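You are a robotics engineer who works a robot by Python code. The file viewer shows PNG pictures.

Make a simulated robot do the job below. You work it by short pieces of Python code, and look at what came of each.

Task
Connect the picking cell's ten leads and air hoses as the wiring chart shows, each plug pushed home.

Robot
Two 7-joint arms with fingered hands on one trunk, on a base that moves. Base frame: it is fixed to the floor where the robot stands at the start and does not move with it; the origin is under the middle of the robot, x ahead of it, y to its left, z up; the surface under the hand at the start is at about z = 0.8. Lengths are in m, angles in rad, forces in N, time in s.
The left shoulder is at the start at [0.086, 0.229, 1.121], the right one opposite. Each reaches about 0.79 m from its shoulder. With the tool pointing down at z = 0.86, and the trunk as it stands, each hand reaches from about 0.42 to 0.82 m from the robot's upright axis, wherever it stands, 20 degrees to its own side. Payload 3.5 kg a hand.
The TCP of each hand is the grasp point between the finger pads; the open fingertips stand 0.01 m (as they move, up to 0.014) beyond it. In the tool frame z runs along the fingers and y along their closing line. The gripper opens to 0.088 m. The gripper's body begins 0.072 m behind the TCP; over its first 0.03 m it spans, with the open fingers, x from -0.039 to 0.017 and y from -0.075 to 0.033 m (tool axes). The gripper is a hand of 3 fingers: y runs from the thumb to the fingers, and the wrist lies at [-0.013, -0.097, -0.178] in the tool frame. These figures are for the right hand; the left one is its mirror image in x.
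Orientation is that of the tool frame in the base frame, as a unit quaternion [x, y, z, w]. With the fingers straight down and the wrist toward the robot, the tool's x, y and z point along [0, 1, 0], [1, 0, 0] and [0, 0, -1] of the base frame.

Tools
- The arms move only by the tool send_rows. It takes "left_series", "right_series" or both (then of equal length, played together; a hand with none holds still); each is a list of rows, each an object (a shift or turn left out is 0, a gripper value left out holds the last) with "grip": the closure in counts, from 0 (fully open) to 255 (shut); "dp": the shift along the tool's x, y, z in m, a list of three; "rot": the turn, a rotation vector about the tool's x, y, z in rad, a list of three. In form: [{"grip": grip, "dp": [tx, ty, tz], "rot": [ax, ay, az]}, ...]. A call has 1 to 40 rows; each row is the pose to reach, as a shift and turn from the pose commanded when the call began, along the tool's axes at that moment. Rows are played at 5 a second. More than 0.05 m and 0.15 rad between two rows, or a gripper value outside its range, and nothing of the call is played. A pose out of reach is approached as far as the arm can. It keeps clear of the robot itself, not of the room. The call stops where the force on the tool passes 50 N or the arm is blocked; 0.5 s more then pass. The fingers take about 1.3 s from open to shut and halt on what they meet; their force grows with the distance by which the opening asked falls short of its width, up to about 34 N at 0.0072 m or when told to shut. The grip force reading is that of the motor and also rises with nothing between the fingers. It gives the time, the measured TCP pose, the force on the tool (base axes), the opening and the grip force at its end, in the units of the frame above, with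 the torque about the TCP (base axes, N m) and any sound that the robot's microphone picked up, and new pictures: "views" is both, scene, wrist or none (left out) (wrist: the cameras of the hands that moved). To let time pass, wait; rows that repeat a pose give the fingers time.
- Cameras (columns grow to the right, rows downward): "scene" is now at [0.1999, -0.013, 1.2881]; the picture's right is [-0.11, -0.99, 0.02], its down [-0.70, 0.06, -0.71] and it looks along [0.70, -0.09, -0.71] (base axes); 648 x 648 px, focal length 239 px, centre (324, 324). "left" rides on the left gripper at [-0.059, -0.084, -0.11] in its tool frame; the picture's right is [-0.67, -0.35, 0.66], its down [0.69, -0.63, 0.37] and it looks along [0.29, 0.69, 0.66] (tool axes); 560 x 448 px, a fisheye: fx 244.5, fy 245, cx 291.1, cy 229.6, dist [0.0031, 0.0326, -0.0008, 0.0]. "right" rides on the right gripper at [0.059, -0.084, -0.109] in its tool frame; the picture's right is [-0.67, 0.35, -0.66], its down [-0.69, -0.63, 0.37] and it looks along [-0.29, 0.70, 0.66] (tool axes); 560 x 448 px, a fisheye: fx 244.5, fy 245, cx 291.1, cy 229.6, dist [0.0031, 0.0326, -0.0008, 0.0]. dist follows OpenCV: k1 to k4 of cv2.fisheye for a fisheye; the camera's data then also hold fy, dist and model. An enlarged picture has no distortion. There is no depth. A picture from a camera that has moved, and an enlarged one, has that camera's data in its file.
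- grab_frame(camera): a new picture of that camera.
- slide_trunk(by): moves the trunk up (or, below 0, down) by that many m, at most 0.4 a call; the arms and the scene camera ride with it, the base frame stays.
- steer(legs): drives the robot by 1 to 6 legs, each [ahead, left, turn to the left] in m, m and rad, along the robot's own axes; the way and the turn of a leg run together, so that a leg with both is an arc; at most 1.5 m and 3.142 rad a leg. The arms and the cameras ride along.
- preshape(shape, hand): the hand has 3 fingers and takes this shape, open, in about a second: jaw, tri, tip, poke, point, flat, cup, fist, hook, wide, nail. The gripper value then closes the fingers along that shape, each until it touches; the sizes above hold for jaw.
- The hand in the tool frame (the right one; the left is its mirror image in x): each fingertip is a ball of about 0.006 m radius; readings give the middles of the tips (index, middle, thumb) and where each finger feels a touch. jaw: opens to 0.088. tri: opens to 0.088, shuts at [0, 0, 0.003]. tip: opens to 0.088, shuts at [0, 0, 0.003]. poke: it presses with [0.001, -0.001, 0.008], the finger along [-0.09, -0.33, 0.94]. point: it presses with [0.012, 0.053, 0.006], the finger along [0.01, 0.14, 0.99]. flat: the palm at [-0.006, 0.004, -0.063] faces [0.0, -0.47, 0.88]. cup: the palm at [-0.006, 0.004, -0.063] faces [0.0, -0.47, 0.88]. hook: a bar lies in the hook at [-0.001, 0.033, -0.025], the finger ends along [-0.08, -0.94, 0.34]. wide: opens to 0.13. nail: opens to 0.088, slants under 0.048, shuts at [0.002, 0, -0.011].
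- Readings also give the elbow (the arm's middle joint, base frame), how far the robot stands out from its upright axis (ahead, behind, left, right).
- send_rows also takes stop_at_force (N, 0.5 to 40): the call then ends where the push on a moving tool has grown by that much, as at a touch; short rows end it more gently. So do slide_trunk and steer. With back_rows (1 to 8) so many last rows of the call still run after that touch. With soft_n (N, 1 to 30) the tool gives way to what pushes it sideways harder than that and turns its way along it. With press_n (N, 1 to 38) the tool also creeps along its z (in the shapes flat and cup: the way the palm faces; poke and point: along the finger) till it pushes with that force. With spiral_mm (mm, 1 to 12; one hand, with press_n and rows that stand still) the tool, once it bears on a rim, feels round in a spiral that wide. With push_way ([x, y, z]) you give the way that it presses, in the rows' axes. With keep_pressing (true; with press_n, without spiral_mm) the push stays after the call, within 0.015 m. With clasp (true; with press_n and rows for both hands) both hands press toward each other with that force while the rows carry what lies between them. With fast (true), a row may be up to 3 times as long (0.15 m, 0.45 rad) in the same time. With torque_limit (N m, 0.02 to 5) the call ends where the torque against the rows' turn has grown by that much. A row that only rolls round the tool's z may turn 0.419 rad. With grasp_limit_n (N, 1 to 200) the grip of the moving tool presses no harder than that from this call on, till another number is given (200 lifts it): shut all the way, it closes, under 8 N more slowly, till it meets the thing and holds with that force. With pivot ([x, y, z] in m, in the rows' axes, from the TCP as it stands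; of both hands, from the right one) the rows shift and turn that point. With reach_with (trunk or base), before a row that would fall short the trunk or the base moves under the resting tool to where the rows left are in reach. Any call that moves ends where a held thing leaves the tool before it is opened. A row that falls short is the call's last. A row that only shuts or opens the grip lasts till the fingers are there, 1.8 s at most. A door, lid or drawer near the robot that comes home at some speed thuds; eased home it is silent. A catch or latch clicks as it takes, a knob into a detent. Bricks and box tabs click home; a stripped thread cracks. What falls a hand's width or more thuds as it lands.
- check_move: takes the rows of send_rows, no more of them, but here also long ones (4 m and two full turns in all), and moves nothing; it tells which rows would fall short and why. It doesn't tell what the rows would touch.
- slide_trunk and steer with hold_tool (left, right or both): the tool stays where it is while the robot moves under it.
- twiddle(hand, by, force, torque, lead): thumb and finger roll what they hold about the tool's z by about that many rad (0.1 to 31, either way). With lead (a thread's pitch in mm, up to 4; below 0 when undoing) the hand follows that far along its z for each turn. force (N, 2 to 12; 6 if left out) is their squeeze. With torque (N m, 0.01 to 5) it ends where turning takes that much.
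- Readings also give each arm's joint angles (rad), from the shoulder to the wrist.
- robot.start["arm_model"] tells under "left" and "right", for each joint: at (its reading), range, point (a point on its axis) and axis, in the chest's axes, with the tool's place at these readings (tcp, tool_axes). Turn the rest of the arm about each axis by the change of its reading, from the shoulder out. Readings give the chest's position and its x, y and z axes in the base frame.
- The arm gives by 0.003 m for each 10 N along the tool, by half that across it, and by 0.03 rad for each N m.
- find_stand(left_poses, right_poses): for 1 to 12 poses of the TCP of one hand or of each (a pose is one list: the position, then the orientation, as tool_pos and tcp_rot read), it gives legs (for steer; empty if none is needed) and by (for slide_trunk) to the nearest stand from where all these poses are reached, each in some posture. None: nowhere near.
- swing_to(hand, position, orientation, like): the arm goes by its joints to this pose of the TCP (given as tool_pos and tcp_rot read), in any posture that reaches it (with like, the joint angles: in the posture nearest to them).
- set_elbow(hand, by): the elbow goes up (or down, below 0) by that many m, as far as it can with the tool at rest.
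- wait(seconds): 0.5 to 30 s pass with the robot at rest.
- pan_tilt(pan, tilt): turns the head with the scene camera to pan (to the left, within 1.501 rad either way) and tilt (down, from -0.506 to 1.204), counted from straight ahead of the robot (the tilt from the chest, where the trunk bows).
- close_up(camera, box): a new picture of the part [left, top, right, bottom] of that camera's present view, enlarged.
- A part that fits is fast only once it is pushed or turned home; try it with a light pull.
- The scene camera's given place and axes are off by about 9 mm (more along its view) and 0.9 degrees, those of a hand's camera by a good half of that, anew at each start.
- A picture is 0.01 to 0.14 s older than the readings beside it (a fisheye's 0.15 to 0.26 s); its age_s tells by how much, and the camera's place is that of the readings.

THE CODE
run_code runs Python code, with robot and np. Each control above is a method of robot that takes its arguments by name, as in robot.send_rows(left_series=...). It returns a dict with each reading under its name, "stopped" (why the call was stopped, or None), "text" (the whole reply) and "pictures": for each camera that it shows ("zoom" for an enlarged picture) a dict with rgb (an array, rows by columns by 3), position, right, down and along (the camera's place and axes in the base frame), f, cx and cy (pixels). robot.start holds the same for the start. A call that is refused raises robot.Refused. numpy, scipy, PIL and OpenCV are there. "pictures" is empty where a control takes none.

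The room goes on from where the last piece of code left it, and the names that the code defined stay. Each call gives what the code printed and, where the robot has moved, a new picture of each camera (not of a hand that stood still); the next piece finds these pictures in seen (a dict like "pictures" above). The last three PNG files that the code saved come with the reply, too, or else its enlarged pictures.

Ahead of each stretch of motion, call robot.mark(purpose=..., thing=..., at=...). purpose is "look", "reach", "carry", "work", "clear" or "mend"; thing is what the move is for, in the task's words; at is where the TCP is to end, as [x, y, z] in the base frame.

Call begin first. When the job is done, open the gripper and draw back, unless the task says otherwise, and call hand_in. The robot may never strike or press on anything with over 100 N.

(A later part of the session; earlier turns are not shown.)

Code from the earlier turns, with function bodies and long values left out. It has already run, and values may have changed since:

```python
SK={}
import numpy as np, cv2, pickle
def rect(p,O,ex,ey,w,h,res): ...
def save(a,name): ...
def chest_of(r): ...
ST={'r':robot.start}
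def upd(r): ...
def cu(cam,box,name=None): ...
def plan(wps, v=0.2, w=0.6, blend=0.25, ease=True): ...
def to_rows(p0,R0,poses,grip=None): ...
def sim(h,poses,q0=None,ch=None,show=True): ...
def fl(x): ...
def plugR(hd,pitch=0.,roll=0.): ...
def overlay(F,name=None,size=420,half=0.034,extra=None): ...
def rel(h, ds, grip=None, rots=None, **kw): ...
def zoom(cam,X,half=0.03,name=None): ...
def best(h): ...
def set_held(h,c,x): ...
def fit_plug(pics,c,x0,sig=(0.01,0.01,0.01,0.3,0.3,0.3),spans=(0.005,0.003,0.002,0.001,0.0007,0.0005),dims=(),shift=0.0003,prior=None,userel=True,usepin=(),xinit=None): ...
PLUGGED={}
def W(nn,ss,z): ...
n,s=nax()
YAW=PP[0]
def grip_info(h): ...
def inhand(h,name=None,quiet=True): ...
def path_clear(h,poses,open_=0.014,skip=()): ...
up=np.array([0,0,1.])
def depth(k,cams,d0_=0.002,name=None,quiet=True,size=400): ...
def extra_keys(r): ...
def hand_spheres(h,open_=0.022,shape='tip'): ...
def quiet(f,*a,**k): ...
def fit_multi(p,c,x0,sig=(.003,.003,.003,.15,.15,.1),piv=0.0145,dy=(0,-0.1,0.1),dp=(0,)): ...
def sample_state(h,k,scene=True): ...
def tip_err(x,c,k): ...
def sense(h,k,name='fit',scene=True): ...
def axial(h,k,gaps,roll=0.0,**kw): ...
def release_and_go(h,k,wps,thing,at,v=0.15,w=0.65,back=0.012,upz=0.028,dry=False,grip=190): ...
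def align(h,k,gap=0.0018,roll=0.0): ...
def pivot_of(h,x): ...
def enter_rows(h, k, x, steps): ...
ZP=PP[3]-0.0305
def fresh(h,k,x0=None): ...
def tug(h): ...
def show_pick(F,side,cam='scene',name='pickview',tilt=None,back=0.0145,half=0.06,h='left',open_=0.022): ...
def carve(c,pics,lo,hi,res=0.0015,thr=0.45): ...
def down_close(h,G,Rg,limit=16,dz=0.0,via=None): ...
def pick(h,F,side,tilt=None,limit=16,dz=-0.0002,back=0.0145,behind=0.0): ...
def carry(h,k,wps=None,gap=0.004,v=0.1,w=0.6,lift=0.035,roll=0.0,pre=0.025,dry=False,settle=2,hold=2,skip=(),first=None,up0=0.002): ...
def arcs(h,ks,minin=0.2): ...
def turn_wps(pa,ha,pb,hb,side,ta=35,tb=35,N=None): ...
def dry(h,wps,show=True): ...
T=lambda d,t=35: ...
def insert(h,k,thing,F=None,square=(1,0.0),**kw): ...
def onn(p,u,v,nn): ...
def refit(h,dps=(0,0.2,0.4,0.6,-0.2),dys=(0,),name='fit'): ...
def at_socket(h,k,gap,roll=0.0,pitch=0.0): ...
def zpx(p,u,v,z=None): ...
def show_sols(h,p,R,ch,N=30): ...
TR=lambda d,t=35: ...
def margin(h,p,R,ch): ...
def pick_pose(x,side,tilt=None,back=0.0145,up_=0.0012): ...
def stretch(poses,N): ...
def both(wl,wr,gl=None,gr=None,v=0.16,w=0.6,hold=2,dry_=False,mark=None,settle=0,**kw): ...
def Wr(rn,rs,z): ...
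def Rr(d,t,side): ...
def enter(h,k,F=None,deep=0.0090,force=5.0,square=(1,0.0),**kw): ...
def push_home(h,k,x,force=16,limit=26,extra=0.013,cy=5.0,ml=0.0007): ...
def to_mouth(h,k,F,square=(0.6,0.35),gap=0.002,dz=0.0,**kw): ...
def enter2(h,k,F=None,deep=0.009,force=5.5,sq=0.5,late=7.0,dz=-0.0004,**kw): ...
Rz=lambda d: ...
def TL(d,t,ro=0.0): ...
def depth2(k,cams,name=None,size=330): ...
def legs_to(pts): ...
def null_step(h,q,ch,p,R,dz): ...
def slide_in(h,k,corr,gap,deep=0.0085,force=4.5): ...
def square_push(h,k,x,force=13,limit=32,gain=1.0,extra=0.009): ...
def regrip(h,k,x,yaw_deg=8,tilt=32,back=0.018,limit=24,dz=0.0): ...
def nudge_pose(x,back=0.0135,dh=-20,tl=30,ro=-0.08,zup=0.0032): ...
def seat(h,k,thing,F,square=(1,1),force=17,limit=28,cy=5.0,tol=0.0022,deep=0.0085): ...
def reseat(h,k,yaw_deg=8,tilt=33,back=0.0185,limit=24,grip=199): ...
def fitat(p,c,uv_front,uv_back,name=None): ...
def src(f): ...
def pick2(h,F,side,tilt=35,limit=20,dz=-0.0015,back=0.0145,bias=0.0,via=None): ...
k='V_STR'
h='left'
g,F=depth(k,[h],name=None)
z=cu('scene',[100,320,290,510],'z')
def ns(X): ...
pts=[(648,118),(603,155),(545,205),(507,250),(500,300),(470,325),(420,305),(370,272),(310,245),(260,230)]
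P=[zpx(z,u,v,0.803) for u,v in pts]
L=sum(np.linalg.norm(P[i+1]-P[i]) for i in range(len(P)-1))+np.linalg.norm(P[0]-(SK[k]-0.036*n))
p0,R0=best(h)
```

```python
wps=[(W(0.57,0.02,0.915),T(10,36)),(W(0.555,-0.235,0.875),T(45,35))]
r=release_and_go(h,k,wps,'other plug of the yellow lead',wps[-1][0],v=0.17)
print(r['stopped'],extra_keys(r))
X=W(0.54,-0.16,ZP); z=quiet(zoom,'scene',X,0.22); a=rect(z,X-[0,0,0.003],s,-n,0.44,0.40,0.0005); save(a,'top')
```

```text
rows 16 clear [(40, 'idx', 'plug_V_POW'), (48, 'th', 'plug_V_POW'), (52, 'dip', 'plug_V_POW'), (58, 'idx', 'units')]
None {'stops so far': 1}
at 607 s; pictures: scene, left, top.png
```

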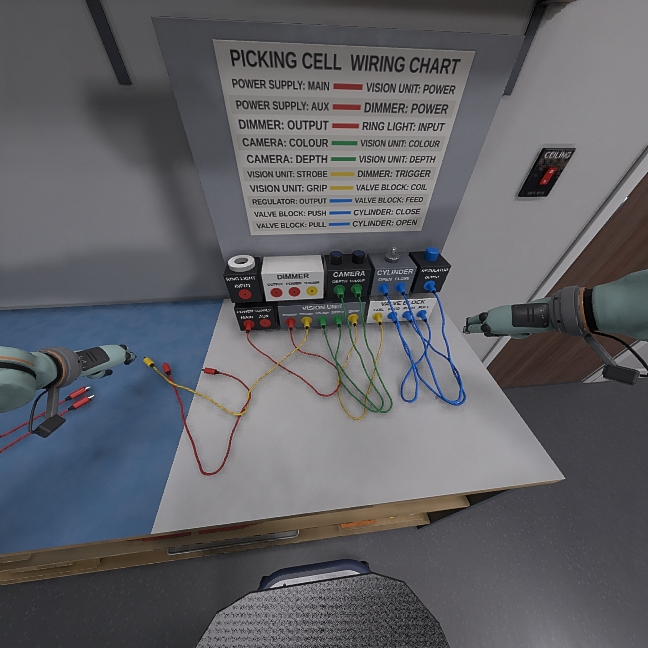

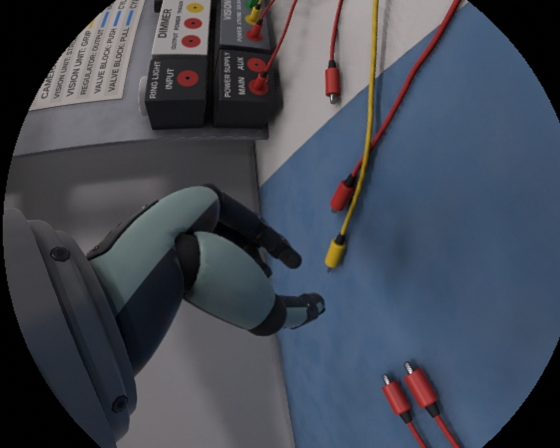

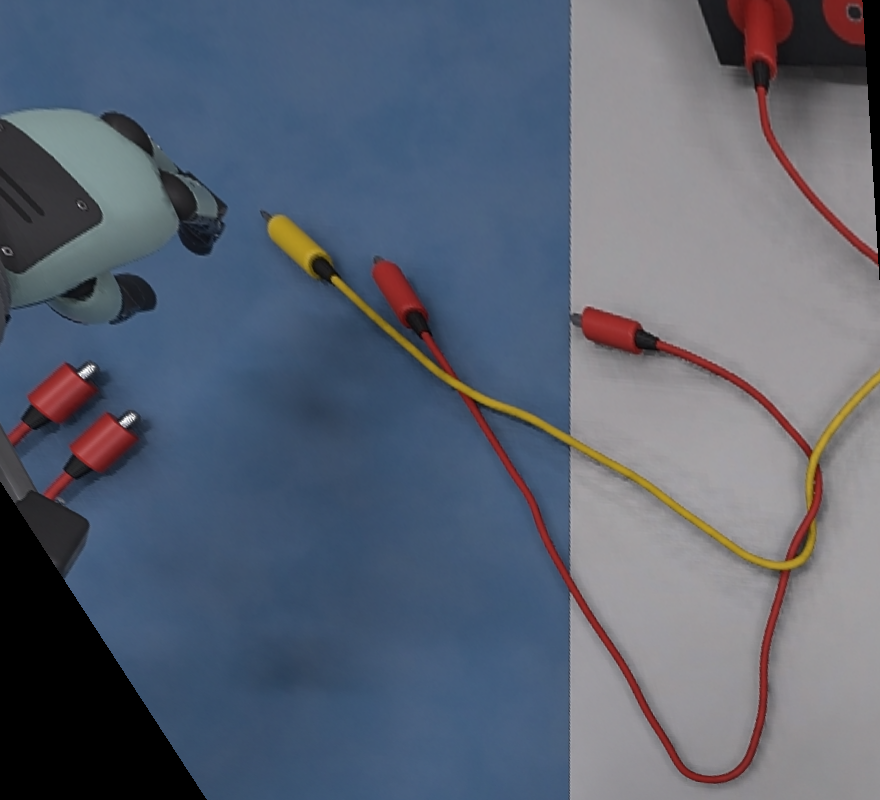

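```python
def topxy(u,v,X,w=0.44,hh=0.40,res=0.0005): return X+s*(u*res-w/2)+n*(hh/2-v*res)
def fit2(c,A,B,cams=('left',),name='fit',dxs=(0,-0.004,0.004),dys=(0,-0.15,0.15)):
    d=A-B; hd=np.arctan2(d[1],d[0]); x0=np.r_[(A+B)/2+0.013*plugR(hd)[:,0],hd,0,0]; x0[2]=ZP; out=[]
    for cam in cams:
        q=quiet(zoom,cam,(A+B)/2,0.036)
        Fs=[fit_plug([q],c,x0+np.r_[dx*plugR(hd)[:,0]+dl*plugR(hd)[:,1],dy,0,0],sig=(.005,.005,.001,.2,.03,.05),spans=(0.004,0.003,0.002,0.001,0.0007,0.0005),shift=0.0002) for dx in dxs for dy in dys for dl in (0,)]
        F=max(Fs,key=lambda F:F['score']); x=F['x']; print(cam,c,'n %.4f s %.4f z %.4f hd %.1f pitch %.1f'%(x[:3]@n,x[:3]@s,x[2],np.degrees(x[3]-YAW),np.degrees(x[4])),F['inl']); out.append(F)
    if name: save(np.hstack([overlay(F,size=380) for F in out]),name)
    return out
Fa,Fb=fit2('y',topxy(275,222,X),topxy(320,268,X),cams=('left','scene'))
```

```text
left y n 0.6223 s -0.2371 z 0.8070 hd 47.5 pitch 0.1 ['b0 78/78 0.02', 'r0 45/45 0.04']
scene y n 0.6245 s -0.2388 z 0.8048 hd 47.3 pitch 0.1 ['b0 77/77 0.11', 'r0 40/43 0.06']
at 607 s; pictures: fit.png
```

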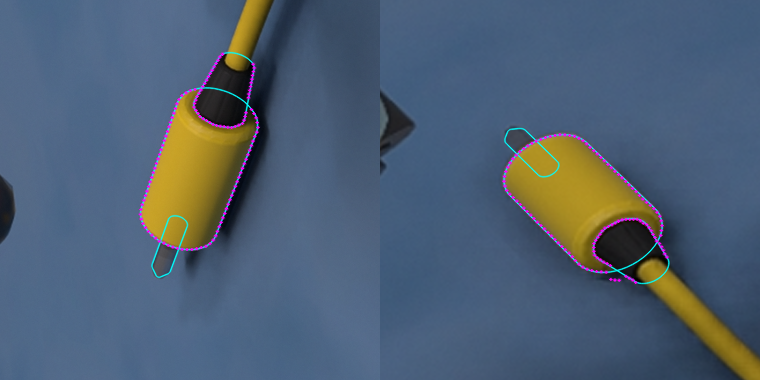

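```python
def fit_inhand(h,F0,name='fit'):
    c=F0['c']; x0=F0['x'].copy(); Rm=plugR(x0[3]); pw=quiet(zoom,h,x0[:3]-0.012*Rm[:,0],0.03)
    p0,R0=quiet(best,h); tips=np.array(ST['r'][h+'_fingertips'])[[0,2]].mean(0); ctr=p0+R0@tips; lat=(ctr-x0[:3])@Rm[:,1]
    Fs=[]
    for dx in (0,-0.003,0.003):
        for dy in (0,-0.12,0.12):
            xi=x0.copy(); xi[:3]+=Rm[:,0]*dx+Rm[:,1]*(lat+0.0145*dy); xi[2]=ZP; xi[3]+=dy
            Fs.append(fit_plug([pw],c,xi,sig=(.003,.003,.001,.1,.08,.05),spans=(0.002,0.001,0.0007,0.0005),shift=0.0002))
    F=max(Fs,key=lambda F:F['score']); d=F['x']-x0; print('moved',(Rm.T@d[:3]*1000).round(1),np.degrees(d[3:]).round(1),F['inl'])
    quiet(set_held,h,c,F['x']); grip_info(h)
    if name: overlay(F,name,size=380)
    return F
def swoop(h,F,side,thing,tilt=35,limit=20,dz=-0.0015,back=0.0145,bias=0.0,pre=(),v=0.1,dry_=False,grip=None):
    G,Rg=pick_pose(F['x'],side,tilt,back); G=G+Rg[:,1]*bias; p0,R0=best(h)
    poses=plan([(p0,R0)]+list(pre)+[(G+[0,0,0.028],Rg),(G+[0,0,0.012],Rg)],v=v,blend=0.2)
    poses+=[(G+[0,0,z_],Rg) for z_ in (0.007,0.003,0.0,dz,dz)]
    rows=to_rows(p0,R0,poses,grip); rows+=[dict(rows[-1],grip=255),dict(rows[-1],grip=255)]
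    c=robot.check_move(**{h+'_series':rows}); print(len(rows),path_clear(h,poses,0.024))
    if dry_ or 'every row is in reach' not in c['text']: print(c['text'][:400]); sim(h,poses); return None
    robot.mark(purpose='reach',thing=thing,at=fl(G))
    r=upd(robot.send_rows(**{h+'_series':rows},grasp_limit_n=limit)); print(r['stopped'],extra_keys(r),'tcp err',((best(h)[0]-G)*1000).round(1))
    return fit_inhand(h,F)
Fh=swoop('left',Fa,-1,'yellow lead plug for DIMMER: TRIGGER')
```

```text
14 [(18, 'pip', 'table'), (27, 'th3', 'table'), (39, 'mcp', 'table'), (46, 'cam', 'table')]
fix l219 [-0.6 -1.1 -0.4 -0.9 -0.2  0.1] ['MAIN', 'AUX', 'RING', 'D_OUT', 'D_POW', 'D_TRIG'] rms 0.20
None {'stops so far': 1} tcp err [-0.  -1.7  0.4]
moved [-0.6 -2.4  0.1] [1.6 0.2 0. ] ['b0 40/42 0.03', 'r0 44/45 0.05']
gf 3.7 w 0.0082 F [1.2, -2.0, 5.7]
   idx tip [-14.7 -12.1   0.4] touch [-13.  -13.2  -5.2]
   mid tip [-33.2   4.7  40.5] touch None
   th tip [-14.2  12.3   1.1] touch [-14.6   7.2   0.5]
at 610 s; pictures: scene, left, fit.png
```

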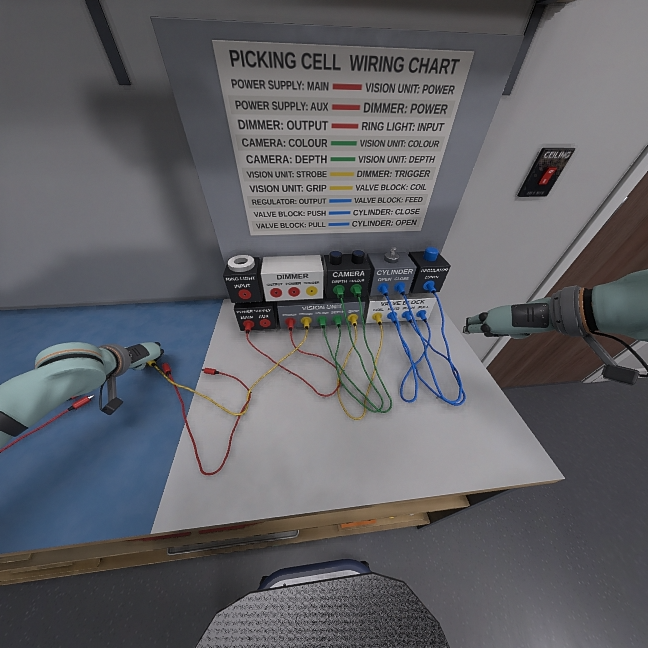

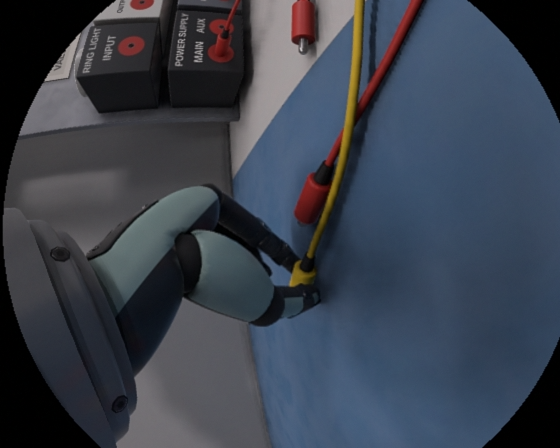

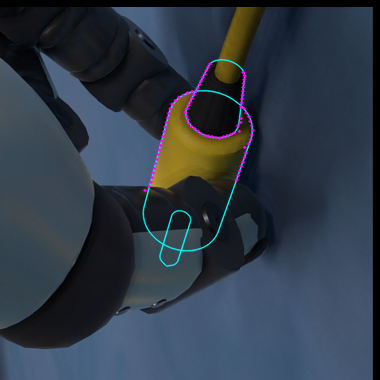

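```python
robot.mark(purpose='carry',thing='yellow lead plug to DIMMER: TRIGGER',at=fl(SK['D_TRIG']-0.035*n))
r=rel(h,[up*0.0012]*3,grip=[255]*3,grasp_limit_n=20); print(r['stopped']); grip_info(h); print(r['text'][:900])
```

```text
None
gf 19.3 w 0.0079 F [0.5, -0.3, 2.8]
   idx tip [-16.3  -9.7  -0.3] touch [-15.7  -6.1  -0. ]
   mid tip [-37.6   4.3  47.2] touch None
   th tip [-15.5  11.6   2.3] touch [-15.    7.1   2.4]
clock: 611.2
left_tool_pos: [0.6387, 0.1251, 0.8094]
left_tcp_rot: [0.901, 0.313, 0.283, -0.099]
left_ft_force: [0.5, -0.3, 2.8]
left_mean force: [0.62, -1.52, 3.22]
left_ft_torque: [-0.06, -0.04, 0.02]
left_width: 0.0079
left_gripper_force: 19.3
left_shape: tip
left_fingertips: [[-0.0019, 0.0107, 0.004], [0.0072, -0.0027, -0.0475], [-0.0002, -0.0106, 0.0019]]
left_touch: [[-0.0014, 0.0071, 0.004], -, [0.0003, -0.0061, 0.0022]]
left_joint angles: [0.688, 1.178, -0.565, 1.716, 0.993, -0.916, 0.038]
left_elbow: [0.2699, 0.3061, 0.9892]
right_tool_pos: [0.3964, -0.5388, 0.9912]
right_tcp_rot: [0.2, 0.933, -0.062, 0.291]
right_ft_force: [0.2, 0.7, 0.4]
right_mean force: [-0.09, 0.48, -0.26]
right_ft_torque: [-0.01, 0.03, 0.02]
right_width: 0.0211
right_gripper_force: 0.1
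right_shape: tip
right_fingertips: [[0.0005, 0.0169, 0.004], [-0.0073, -0.0043, -0.0401], [0.0001, -0.018, 0.003]]
right_j
at 611 s; pictures: scene
```

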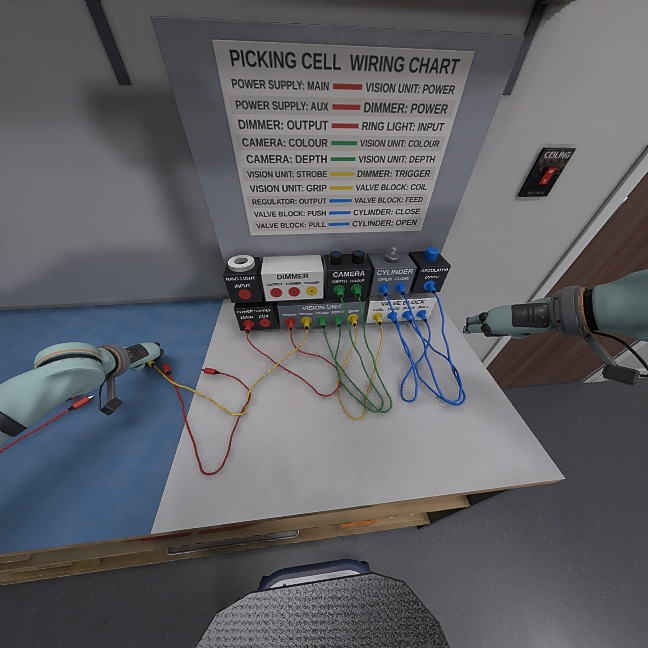

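```python
Fh=fit_inhand(h,Fh,name=None)
k='D_TRIG'; p0,R0=best(h)
first=[(p0+[0,0,0.03]+0.012*s-0.008*n,R0)]
wps=[(W(0.60,-0.12,0.895),T(32,39)),(W(0.60,0.05,0.935),T(10,40)),(W(0.622,0.165,0.945),T(0,39))]
carry(h,k,wps,gap=0.008,v=0.1,first=first,dry=True,pre=0.018)
```

```text
moved [-0.3  1.3  0.4] [-0.3 -1.3  0. ] ['b0 38/39 0.02', 'r0 43/44 0.04']
gf 19.3 w 0.0079 F [0.5, -0.3, 2.8]
   idx tip [-15.4 -10.1  -0.9] touch [-14.9  -6.5  -0.6]
   mid tip [-37.9   3.8  46.2] touch None
   th tip [-14.8  11.2   1.8] touch [-14.3   6.7   1.9]
rows 28 clear [(30, 'idx', 'units'), (30, 'pip', 'plug_C_DEP'), (30, 'th', 'units'), (36, 'th2', 'units')] home [('th', 'units', 8), ('idx', 'units', 9), ('th2', 'units', 14), ('dip', 'units', 16)]
every row is in reach
left fingertips at the last pose, as now bent (base frame): [[0.625, -0.296, 0.934], [0.604, -0.279, 0.98], [0.628, -0.276, 0.936]]
0 [ 0.7   1.17 -0.57  1.7   0.99 -0.92  0.04] elb [0.27 0.31 0.99] 0.0 0.0
4 [ 0.73  1.21 -0.56  1.81  1.04 -1.01  0.1 ] elb [0.27 0.31 1.  ] 0.0 0.0
8 [ 0.84  1.19 -0.59  1.92  1.11 -1.07  0.03] elb [0.29 0.3  1.01] 0.0 0.0
12 [ 0.97  1.09 -0.66  1.95  1.18 -1.14 -0.04] elb [0.32 0.27 1.01] 0.0 0.0
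16 [ 1.11  0.96 -0.73  1.92  1.25 -1.18 -0.11] elb [0.35 0.23 1.01] 0.0 0.0
20 [ 1.25  0.79 -0.8   1.79  1.3  -1.19 -0.2 ] elb [0.38 0.17 1.01] 0.0 0.0
24 [ 1.38  0.59 -0.85  1.54  1.38 -1.16 -0.36] elb [0.4  0.1  1.02] 0.0 0.0
27 [ 1.45  0.49 -0.84  1.29  1.48 -1.14 -0.53] elb [0.4  0.07 1.03] 0.0 0.0
at 611 s; pictures: scene, 2249_zoom.png, 2250_zoom.png, 2251_zoom.png
```

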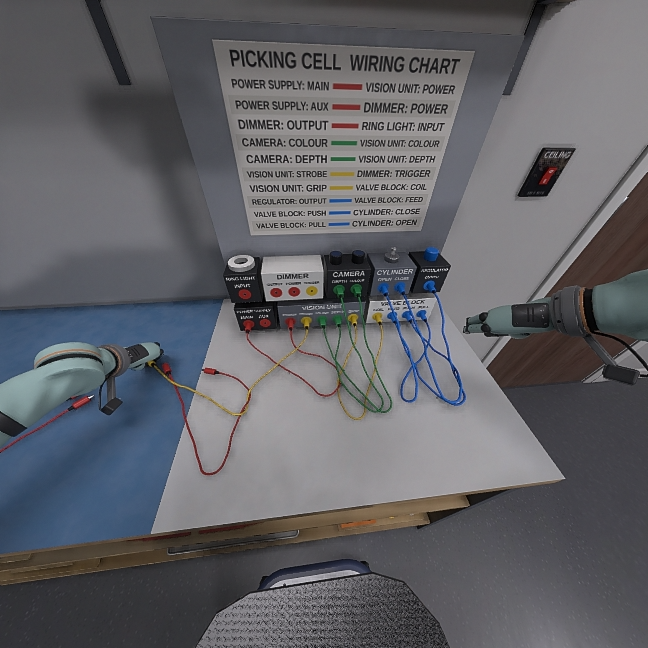

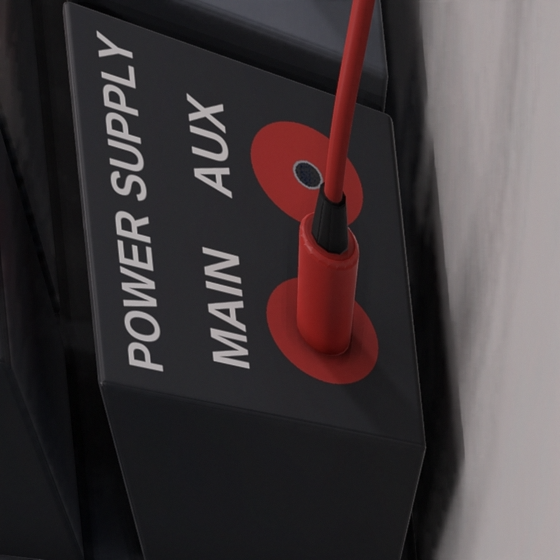

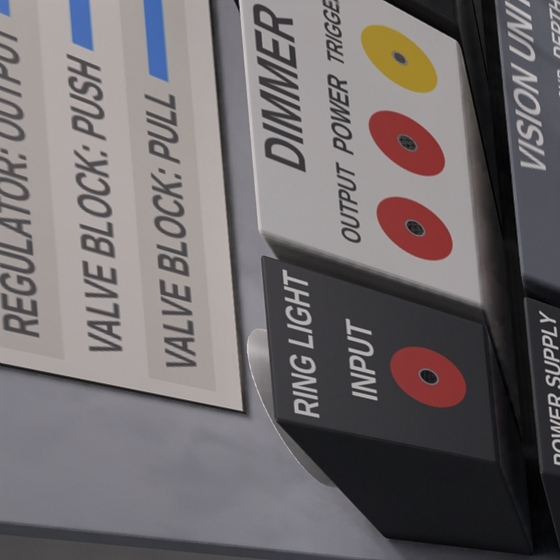

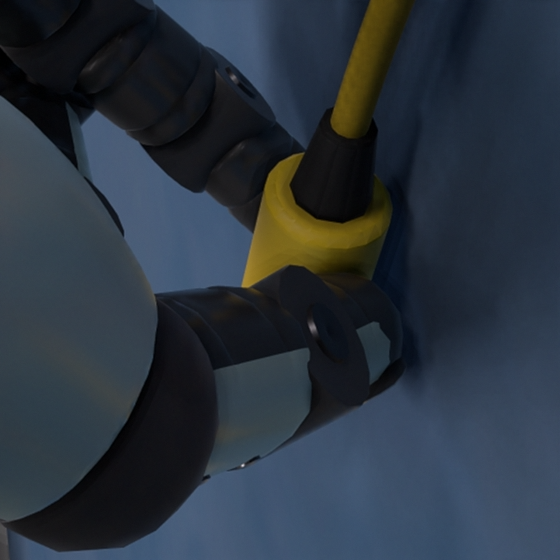

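```python
r=carry(h,k,wps,gap=0.009,v=0.1,first=first,pre=0.018,settle=1,up0=0.001)
print(r['stopped'],extra_keys(r),r['left_gripper_force'],r['left_width'])
refit(h,name=None); Fh=sense(h,k,scene=False); grip_info(h)
```

```text
rows 27 clear [(30, 'pip', 'plug_C_DEP'), (31, 'idx', 'units'), (31, 'th', 'units'), (37, 'dip', 'plug_C_DEP')] home [('th', 'units', 8), ('idx', 'units', 9), ('th2', 'units', 14), ('dip', 'units', 16)]
None {'stops so far': 1} 8.4 0.0084
yaw -1.9 pitch 3.6 roll 0.0 lean in hand 32.1 ['b0 40/41 0.02', 'r0 37/38 0.05']
W tip gap 6.6 right 0.9 up -1.5 mm; yaw -1.8 pitch 3.6 roll 0.0 ['b0 40/41 0.02', 'r0 37/38 0.04']
F [-0.09, 0.02, -0.12] gf 8.4 tips [[-1.3, 10.6, 4.0], [-0.2, -10.6, 1.9]] {'stops so far': 1}
gf 8.4 w 0.0084 F [0.4, 0.3, -0.3]
   idx tip [-14.3 -10.2  -0.1] touch [-14.3  -6.6   0.6]
   mid tip [-35.3   2.3  48.9] touch None
   th tip [-14.7  11.    2.3] touch [-14.7   6.6   2.7]
at 618 s; pictures: scene, left, fit.png
```

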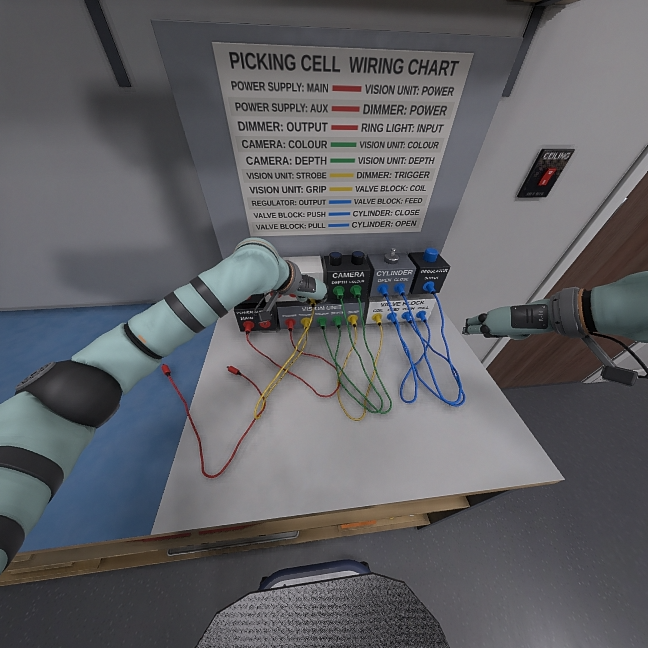

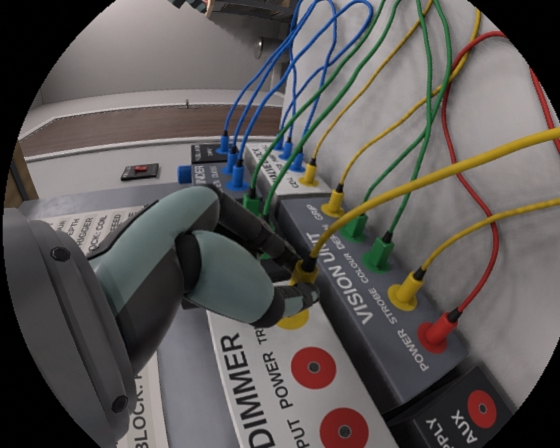

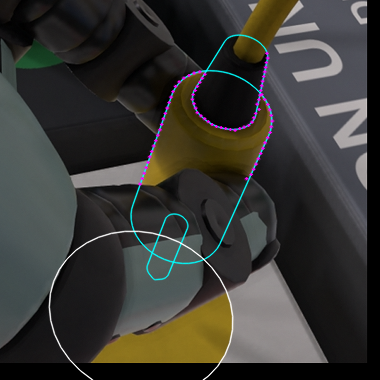

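```python
F,ok=seat(h,k,'yellow plug into DIMMER: TRIGGER',Fh,square=(1,0.8),force=16,limit=26,cy=5)
print(ok)
```

```text
tip gap 3.1 right -1.6 up 2.2 mm; yaw 4.1 pitch 6.2 roll -0.0 ['b0 38/38 0.02', 'r0 37/37 0.04']
HOLD None
False
at 621 s; pictures: scene, left, fit.png
```

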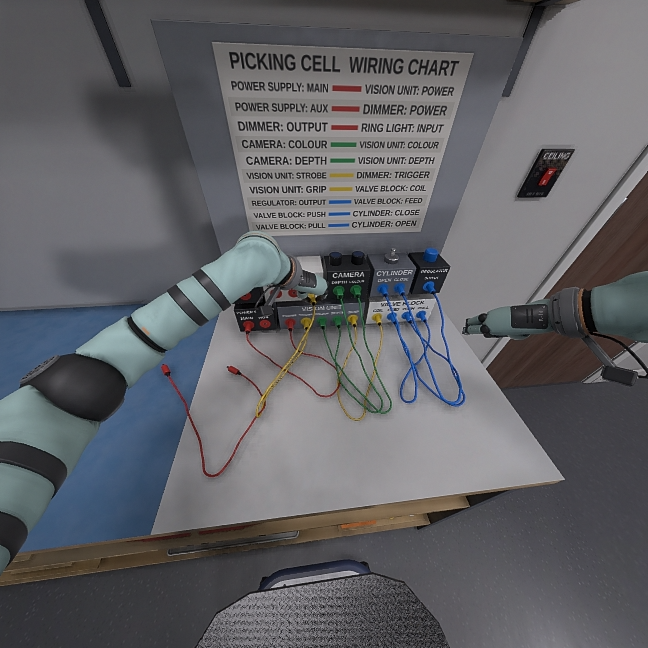

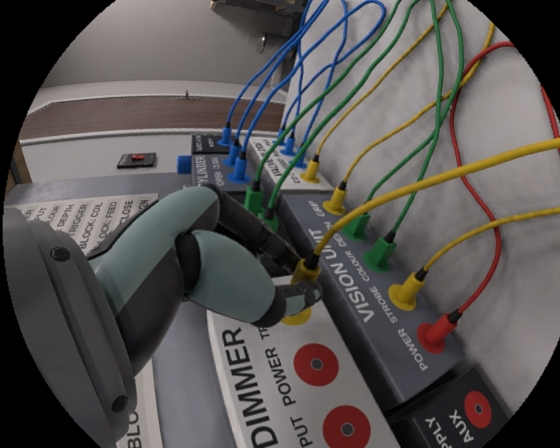

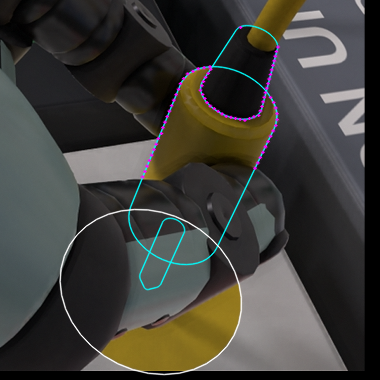

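```python
Fh=sense(h,k,scene=True); grip_info(h)
```

```text
W tip gap 3.2 right -0.4 up 4.7 mm; yaw 1.3 pitch 10.6 roll -0.0 ['b0 39/39 0.02', 'r0 38/38 0.03']
S tip gap 3.2 right 0.3 up 5.3 mm; yaw 0.3 pitch 12.3 roll -0.0 ['b0 33/75 0.47', 'r0 45/45 0.04']
F [0.18, 0.08, -0.6] gf 9.3 tips [[-1.3, 10.6, 4.0], [-0.2, -10.6, 1.9]] {'stops so far': 1}
gf 9.3 w 0.009 F [0.0, 1.0, -0.6]
   idx tip [-14.2 -10.3  -0.2] touch [-13.7  -6.4  -0.1]
   mid tip [-26.3   2.7  51.6] touch None
   th tip [-13.6  10.9   2.1] touch [-13.9   6.7   1.4]
at 627 s; pictures: fit.png
```

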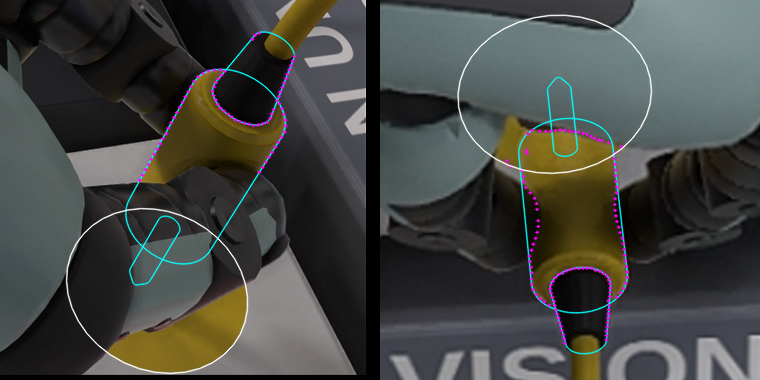

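```python
F,ok=enter2(h,k,None,deep=0.009,force=5.5,sq=0.5,late=6.0,dz=-0.0008)
print(ok)
if ok:
    r=push_home(h,k,F['x'],force=17,limit=28,cy=5)
    g,F=depth(k,[h],name='fit'); quiet(set_held,h,'y',F['x']); grip_info(h)
```

```text
tip gap 4.1 right -0.8 up 7.5 mm; yaw 2.0 pitch 16.7 roll -0.0 ['b0 39/39 0.01', 'r0 41/41 0.02']
enter: stopped in row 11 (left hand): the force on the tool changed 13 F [0.0, 0.6, -2.0] gf 20.6 {'stops so far': 1}
   tip gap -4.9 right -0.6 up 0.7 mm; yaw -0.3 pitch 5.8 roll 0.5 ['b0 39/39 0.02', 'r0 43/43 0.03']
gf 20.6 w 0.0075 F [0.0, 0.6, -2.0]
   idx tip [-13.5  -9.8  -0.2] touch [-14.   -7.9   1.3]
   mid tip [-25.2   2.2  51.7] touch None
   th tip [-13.6   9.2   1.4] touch [-14.7   5.7   1.4]
True
stopped in row 10 (left hand): the force F [-6.7, 2.4, 2.1] gf 28.3 {'stops so far': 1}
D_TRIG shoulder gap 5.2 mm +-0.30 ['b0 31/34 0.04', 'r0 42/42 0.11']
gf 28.3 w 0.0063 F [-6.7, 2.4, 2.1]
   idx tip [-8.9 -6.7  4. ] touch [-6.3 -7.   2.2]
   mid tip [-23.8   5.   53.1] touch None
   th tip [-13.5   8.    3.3] touch [-12.3   5.4   1.9]
at 637 s; pictures: scene, left, fit.png
```

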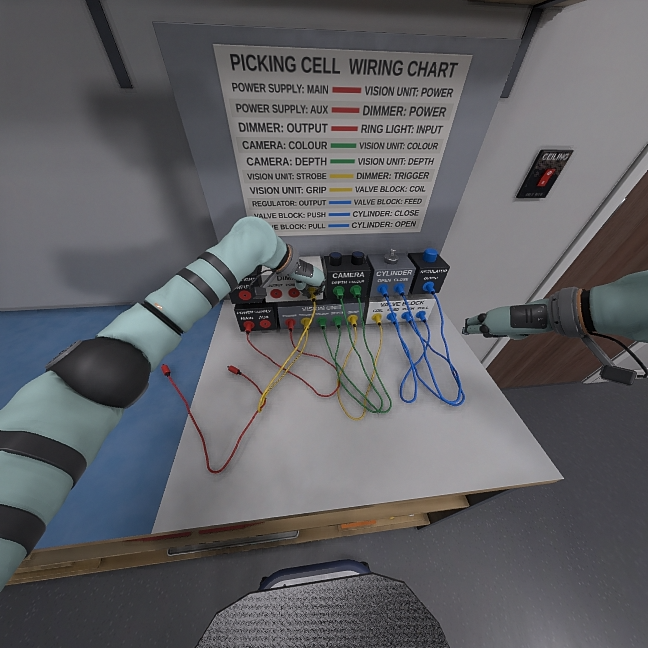

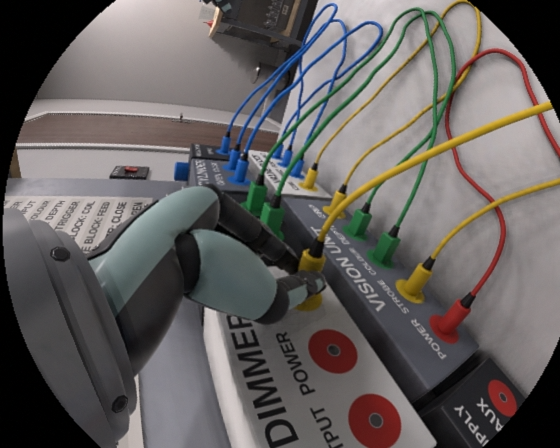

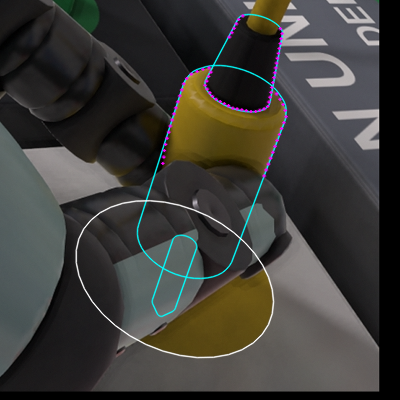

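```python
robot.mark(purpose='mend',thing='new grip on the yellow plug that stalled in DIMMER: TRIGGER',at=fl(SK[k]-0.024*n))
Fh=reseat(h,k)
```

```text
D_TRIG gap 4.9 mm  yaw 0.2 pitch 1.7 ['b0 54/56 0.03', 'r0 41/41 0.04']
clear [('th', 'units', 15), ('th2', 'units', 20), ('idx', 'units', 20)] [-9.6 -0.2 -2.2]
None [[-0.0009, 0.0085, 0.0028], [0.0074, -0.0034, -0.0445], [0.0, -0.0112, 0.0029]]
   tip gap -8.6 right -0.4 up 0.3 mm; yaw 0.0 pitch 1.5 roll -0.0 ['b0 28/28 0.02', 'r0 31/32 0.06']
gf 23.6 w 0.005 F [1.7, 1.5, 0.1]
   idx tip [-20.4  -8.6  -0.5] touch [-19.8  -6.8  -0.7]
   mid tip [-36.2   5.6  44.2] touch None
   th tip [-17.   10.8  -0.1] touch [-16.4   6.5   0.1]
at 641 s; pictures: scene, left, fit.png
```

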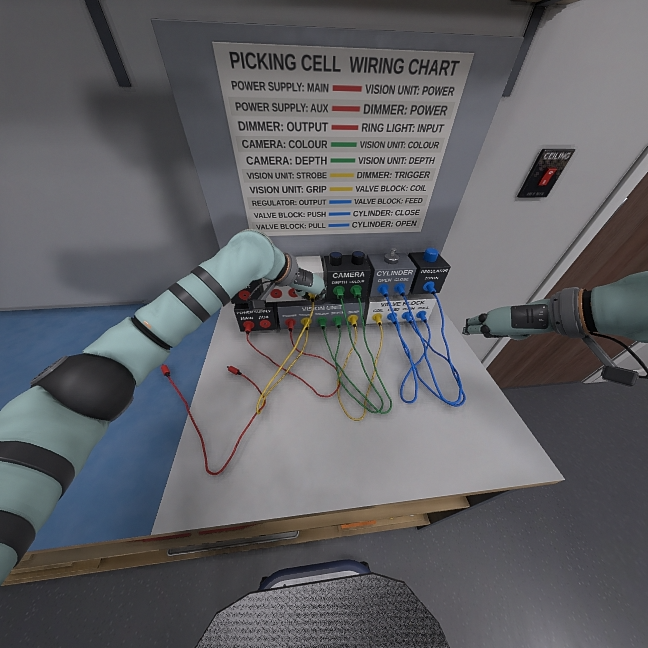

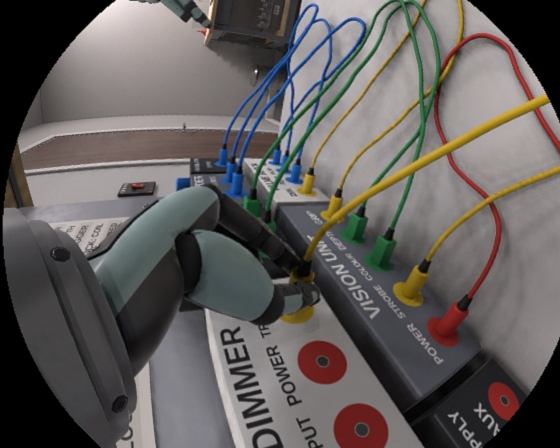

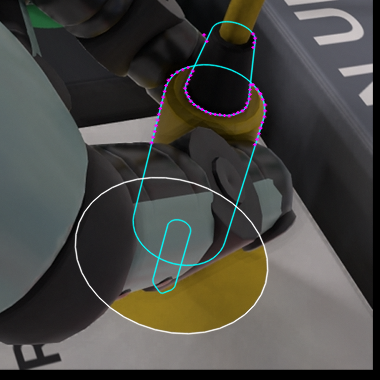

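```python
robot.mark(purpose='work',thing='yellow plug into DIMMER: TRIGGER',at=fl(SK[k]-0.018*n))
r=push_home(h,k,Fh['x'],force=20,limit=32,cy=2.5,ml=0.001)
g,F=depth(k,[h],name='fit'); quiet(set_held,h,'y',F['x']); grip_info(h)
```

```text
no stop F [-16.6, 4.8, -1.0] gf 31.7 {'heard': 'snap', 'stops so far': 1}
D_TRIG shoulder gap 0.2 mm +-0.29 ['b0 32/32 0.04', 'r0 30/30 0.06']
gf 31.7 w 0.0048 F [-16.6, 4.8, -1.0]
   idx tip [-16.1  -8.6   1. ] touch [-16.   -6.9   1. ]
   mid tip [-35.7   7.1  49.3] touch None
   th tip [-15.5   9.6  -0.9] touch [-16.1   7.1  -0.4]
at 644 s; pictures: scene, left, fit.png
```

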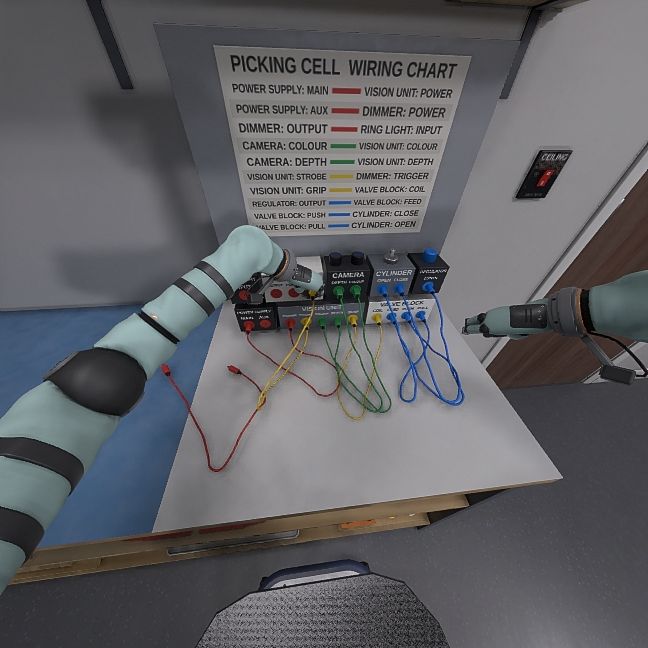

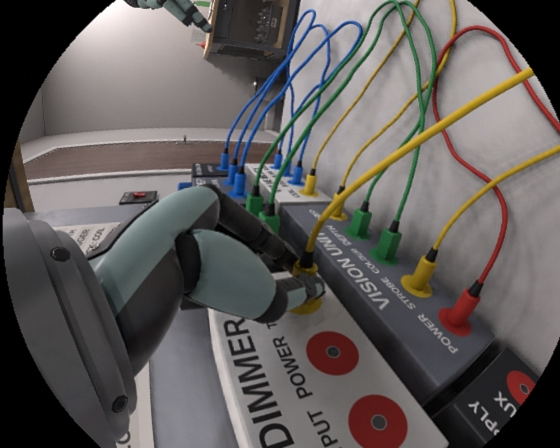

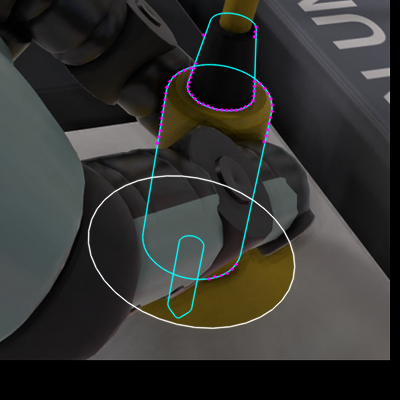

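```python
PLUGGED[k]='Y1b'
robot.mark(purpose='work',thing='light pull on the plug in DIMMER: TRIGGER',at=fl(best(h)[0]))
tug(h); g,F=depth(k,[h],name=None); print(g)
X=W(0.50,-0.02,ZP); z=quiet(zoom,'scene',X,0.22); a=rect(z,X-[0,0,0.003],s,-n,0.44,0.40,0.0005); save(a,'top')
z2=cu('scene',[230,360,310,440],'z')
```

```text
tug 1.0 N {'stops so far': 1}
D_TRIG shoulder gap 0.2 mm +-0.30 ['b0 34/34 0.05', 'r0 28/33 0.06']
0.00020443624533433656
at 644 s; pictures: scene, left, top.png, z.png
```

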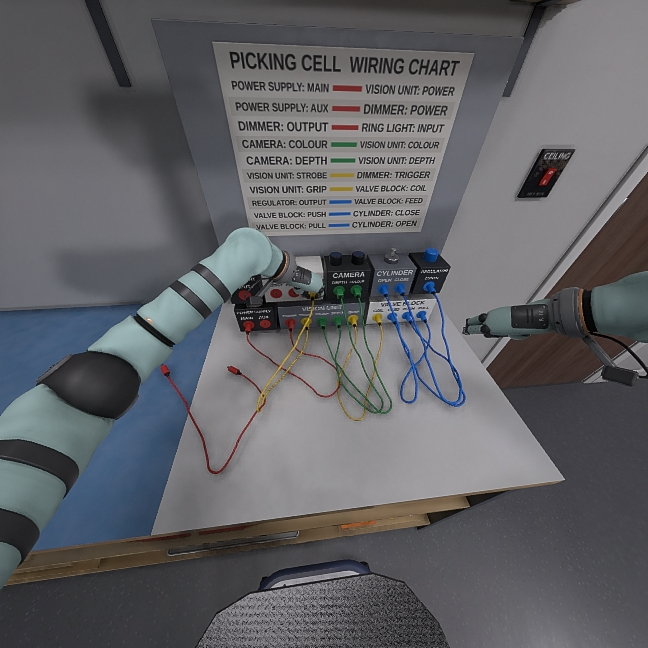

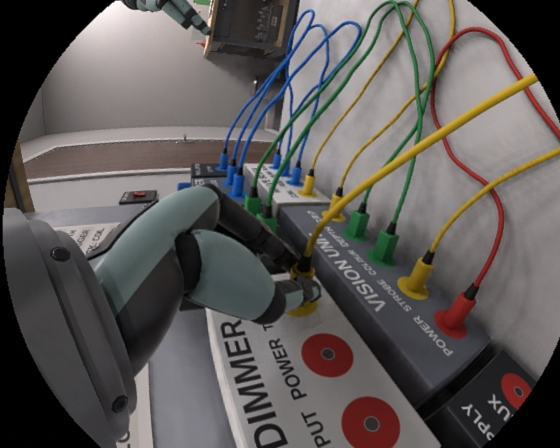

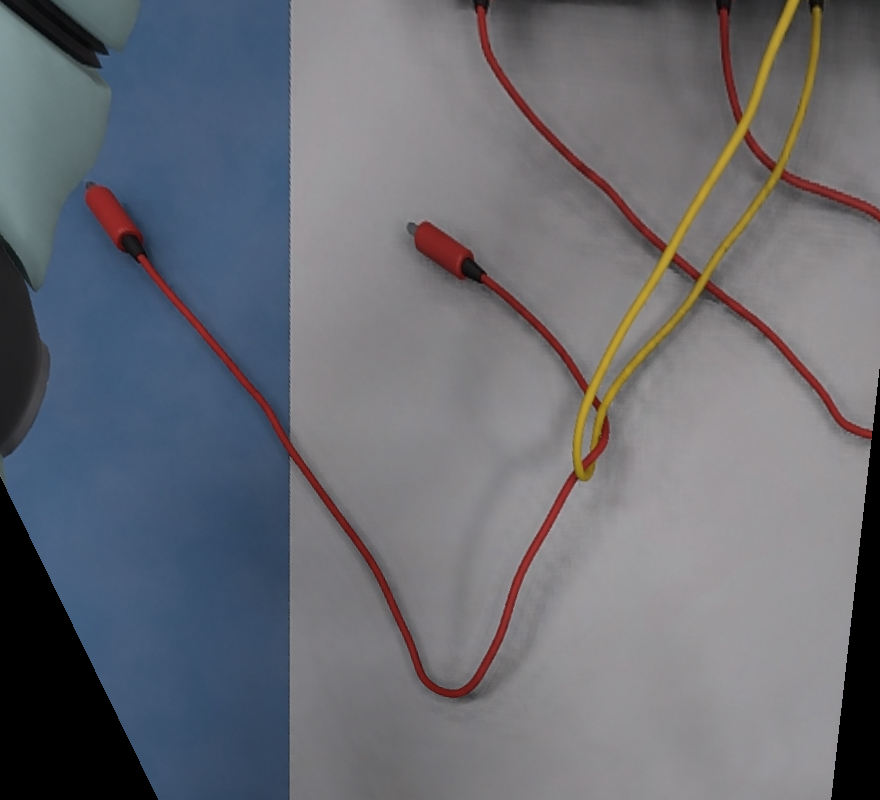

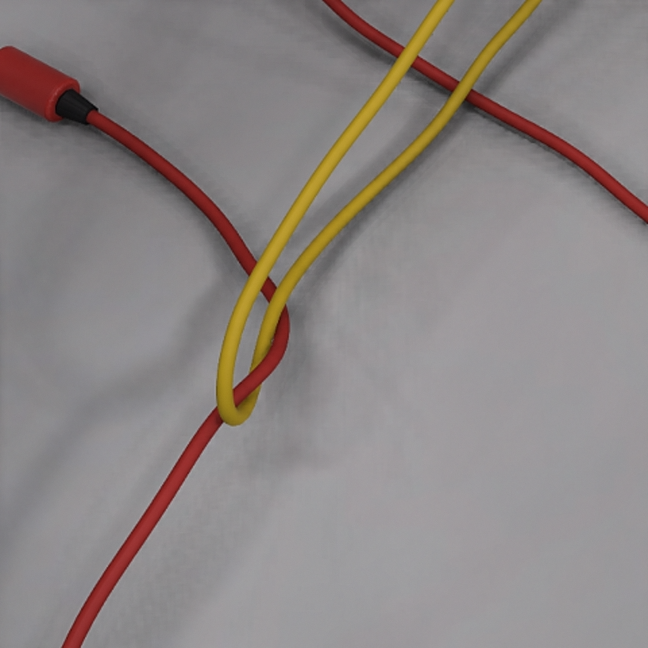

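```python
Fr2,=fit2('r',topxy(420,233,X),topxy(466,265,X),cams=('scene',),name=None)
G,Rg=pick_pose(Fr2['x'],-1,35)
wps=[(W(0.615,0.09,0.955),T(18,37)),(G+[0,0,0.07]+0.015*s,Rg),(G+[0,0,0.03],Rg)]
r=release_and_go(h,k,wps,'red lead plug for POWER SUPPLY: AUX',G,v=0.16,upz=0.024,back=0.014)
print(r['stopped'],extra_keys(r))
x=Fr2['x']; a_=plugR(x[3])[:,0]
Fr2w,=fit2('r',x[:3],x[:3]-0.026*a_,cams=('left',),dxs=(0,-0.003,0.003),dys=(0,))
```

```text
scene r n 0.5818 s -0.0281 z 0.8048 hd 55.1 pitch 0.1 ['b0 76/78 0.17', 'r0 46/46 0.05']
rows 14 clear [(48, 'idx', 'units'), (48, 'pip', 'table'), (50, 'th', 'units'), (54, 'dip', 'units')]
None {'stops so far': 1}
left r n 0.5800 s -0.0274 z 0.8068 hd 55.6 pitch 0.1 ['b0 79/79 0.02', 'r0 45/45 0.06']
at 649 s; pictures: scene, left, fit.png
```

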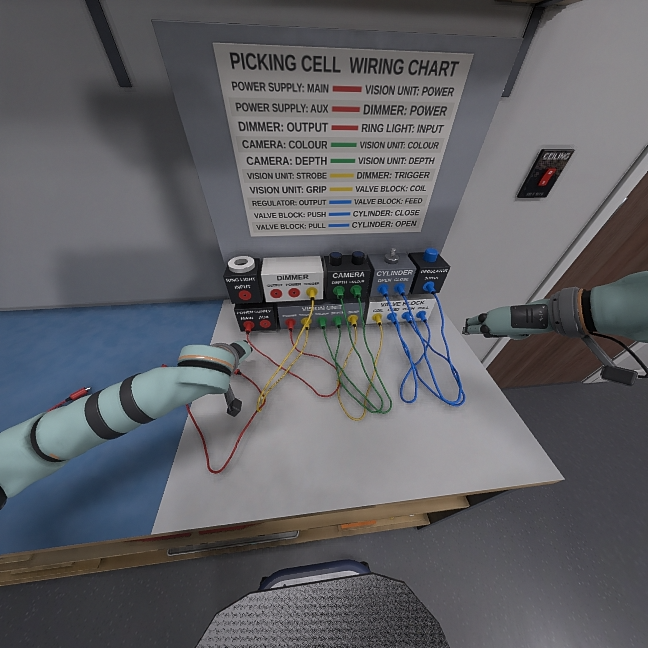

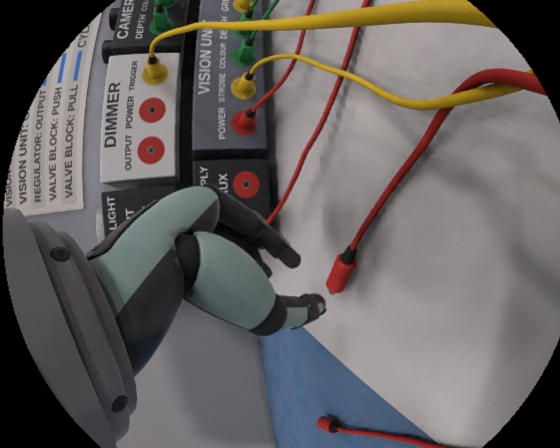

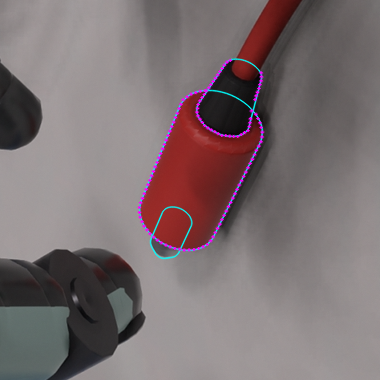

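```python
ps=cu('scene',[200,340,300,440],'zs'); pw=cu('left',[380,0,560,150],'zw')
G,Rg=pick_pose(Fr2w['x'],-1,35); cam=G+Rg@np.array([-0.059,-0.084,-0.11]); print(ns(cam),cam[2]); p0,R0=best(h); c0=p0+R0@np.array([-0.059,-0.084,-0.11]); print(ns(c0),c0[2])
nm,C,rr=hand_spheres('left'); print([(a,c.round(3).tolist(),b) for a,c,b in zip(nm,C,rr) if 'cam' in a])
```

```text
[0.439 0.031] 0.8667706441220281
[0.437 0.028] 0.8953200756532846
[('cam', [-0.062, -0.091, -0.116], np.float64(0.022))]
at 649 s; pictures: zs.png, zw.png
```

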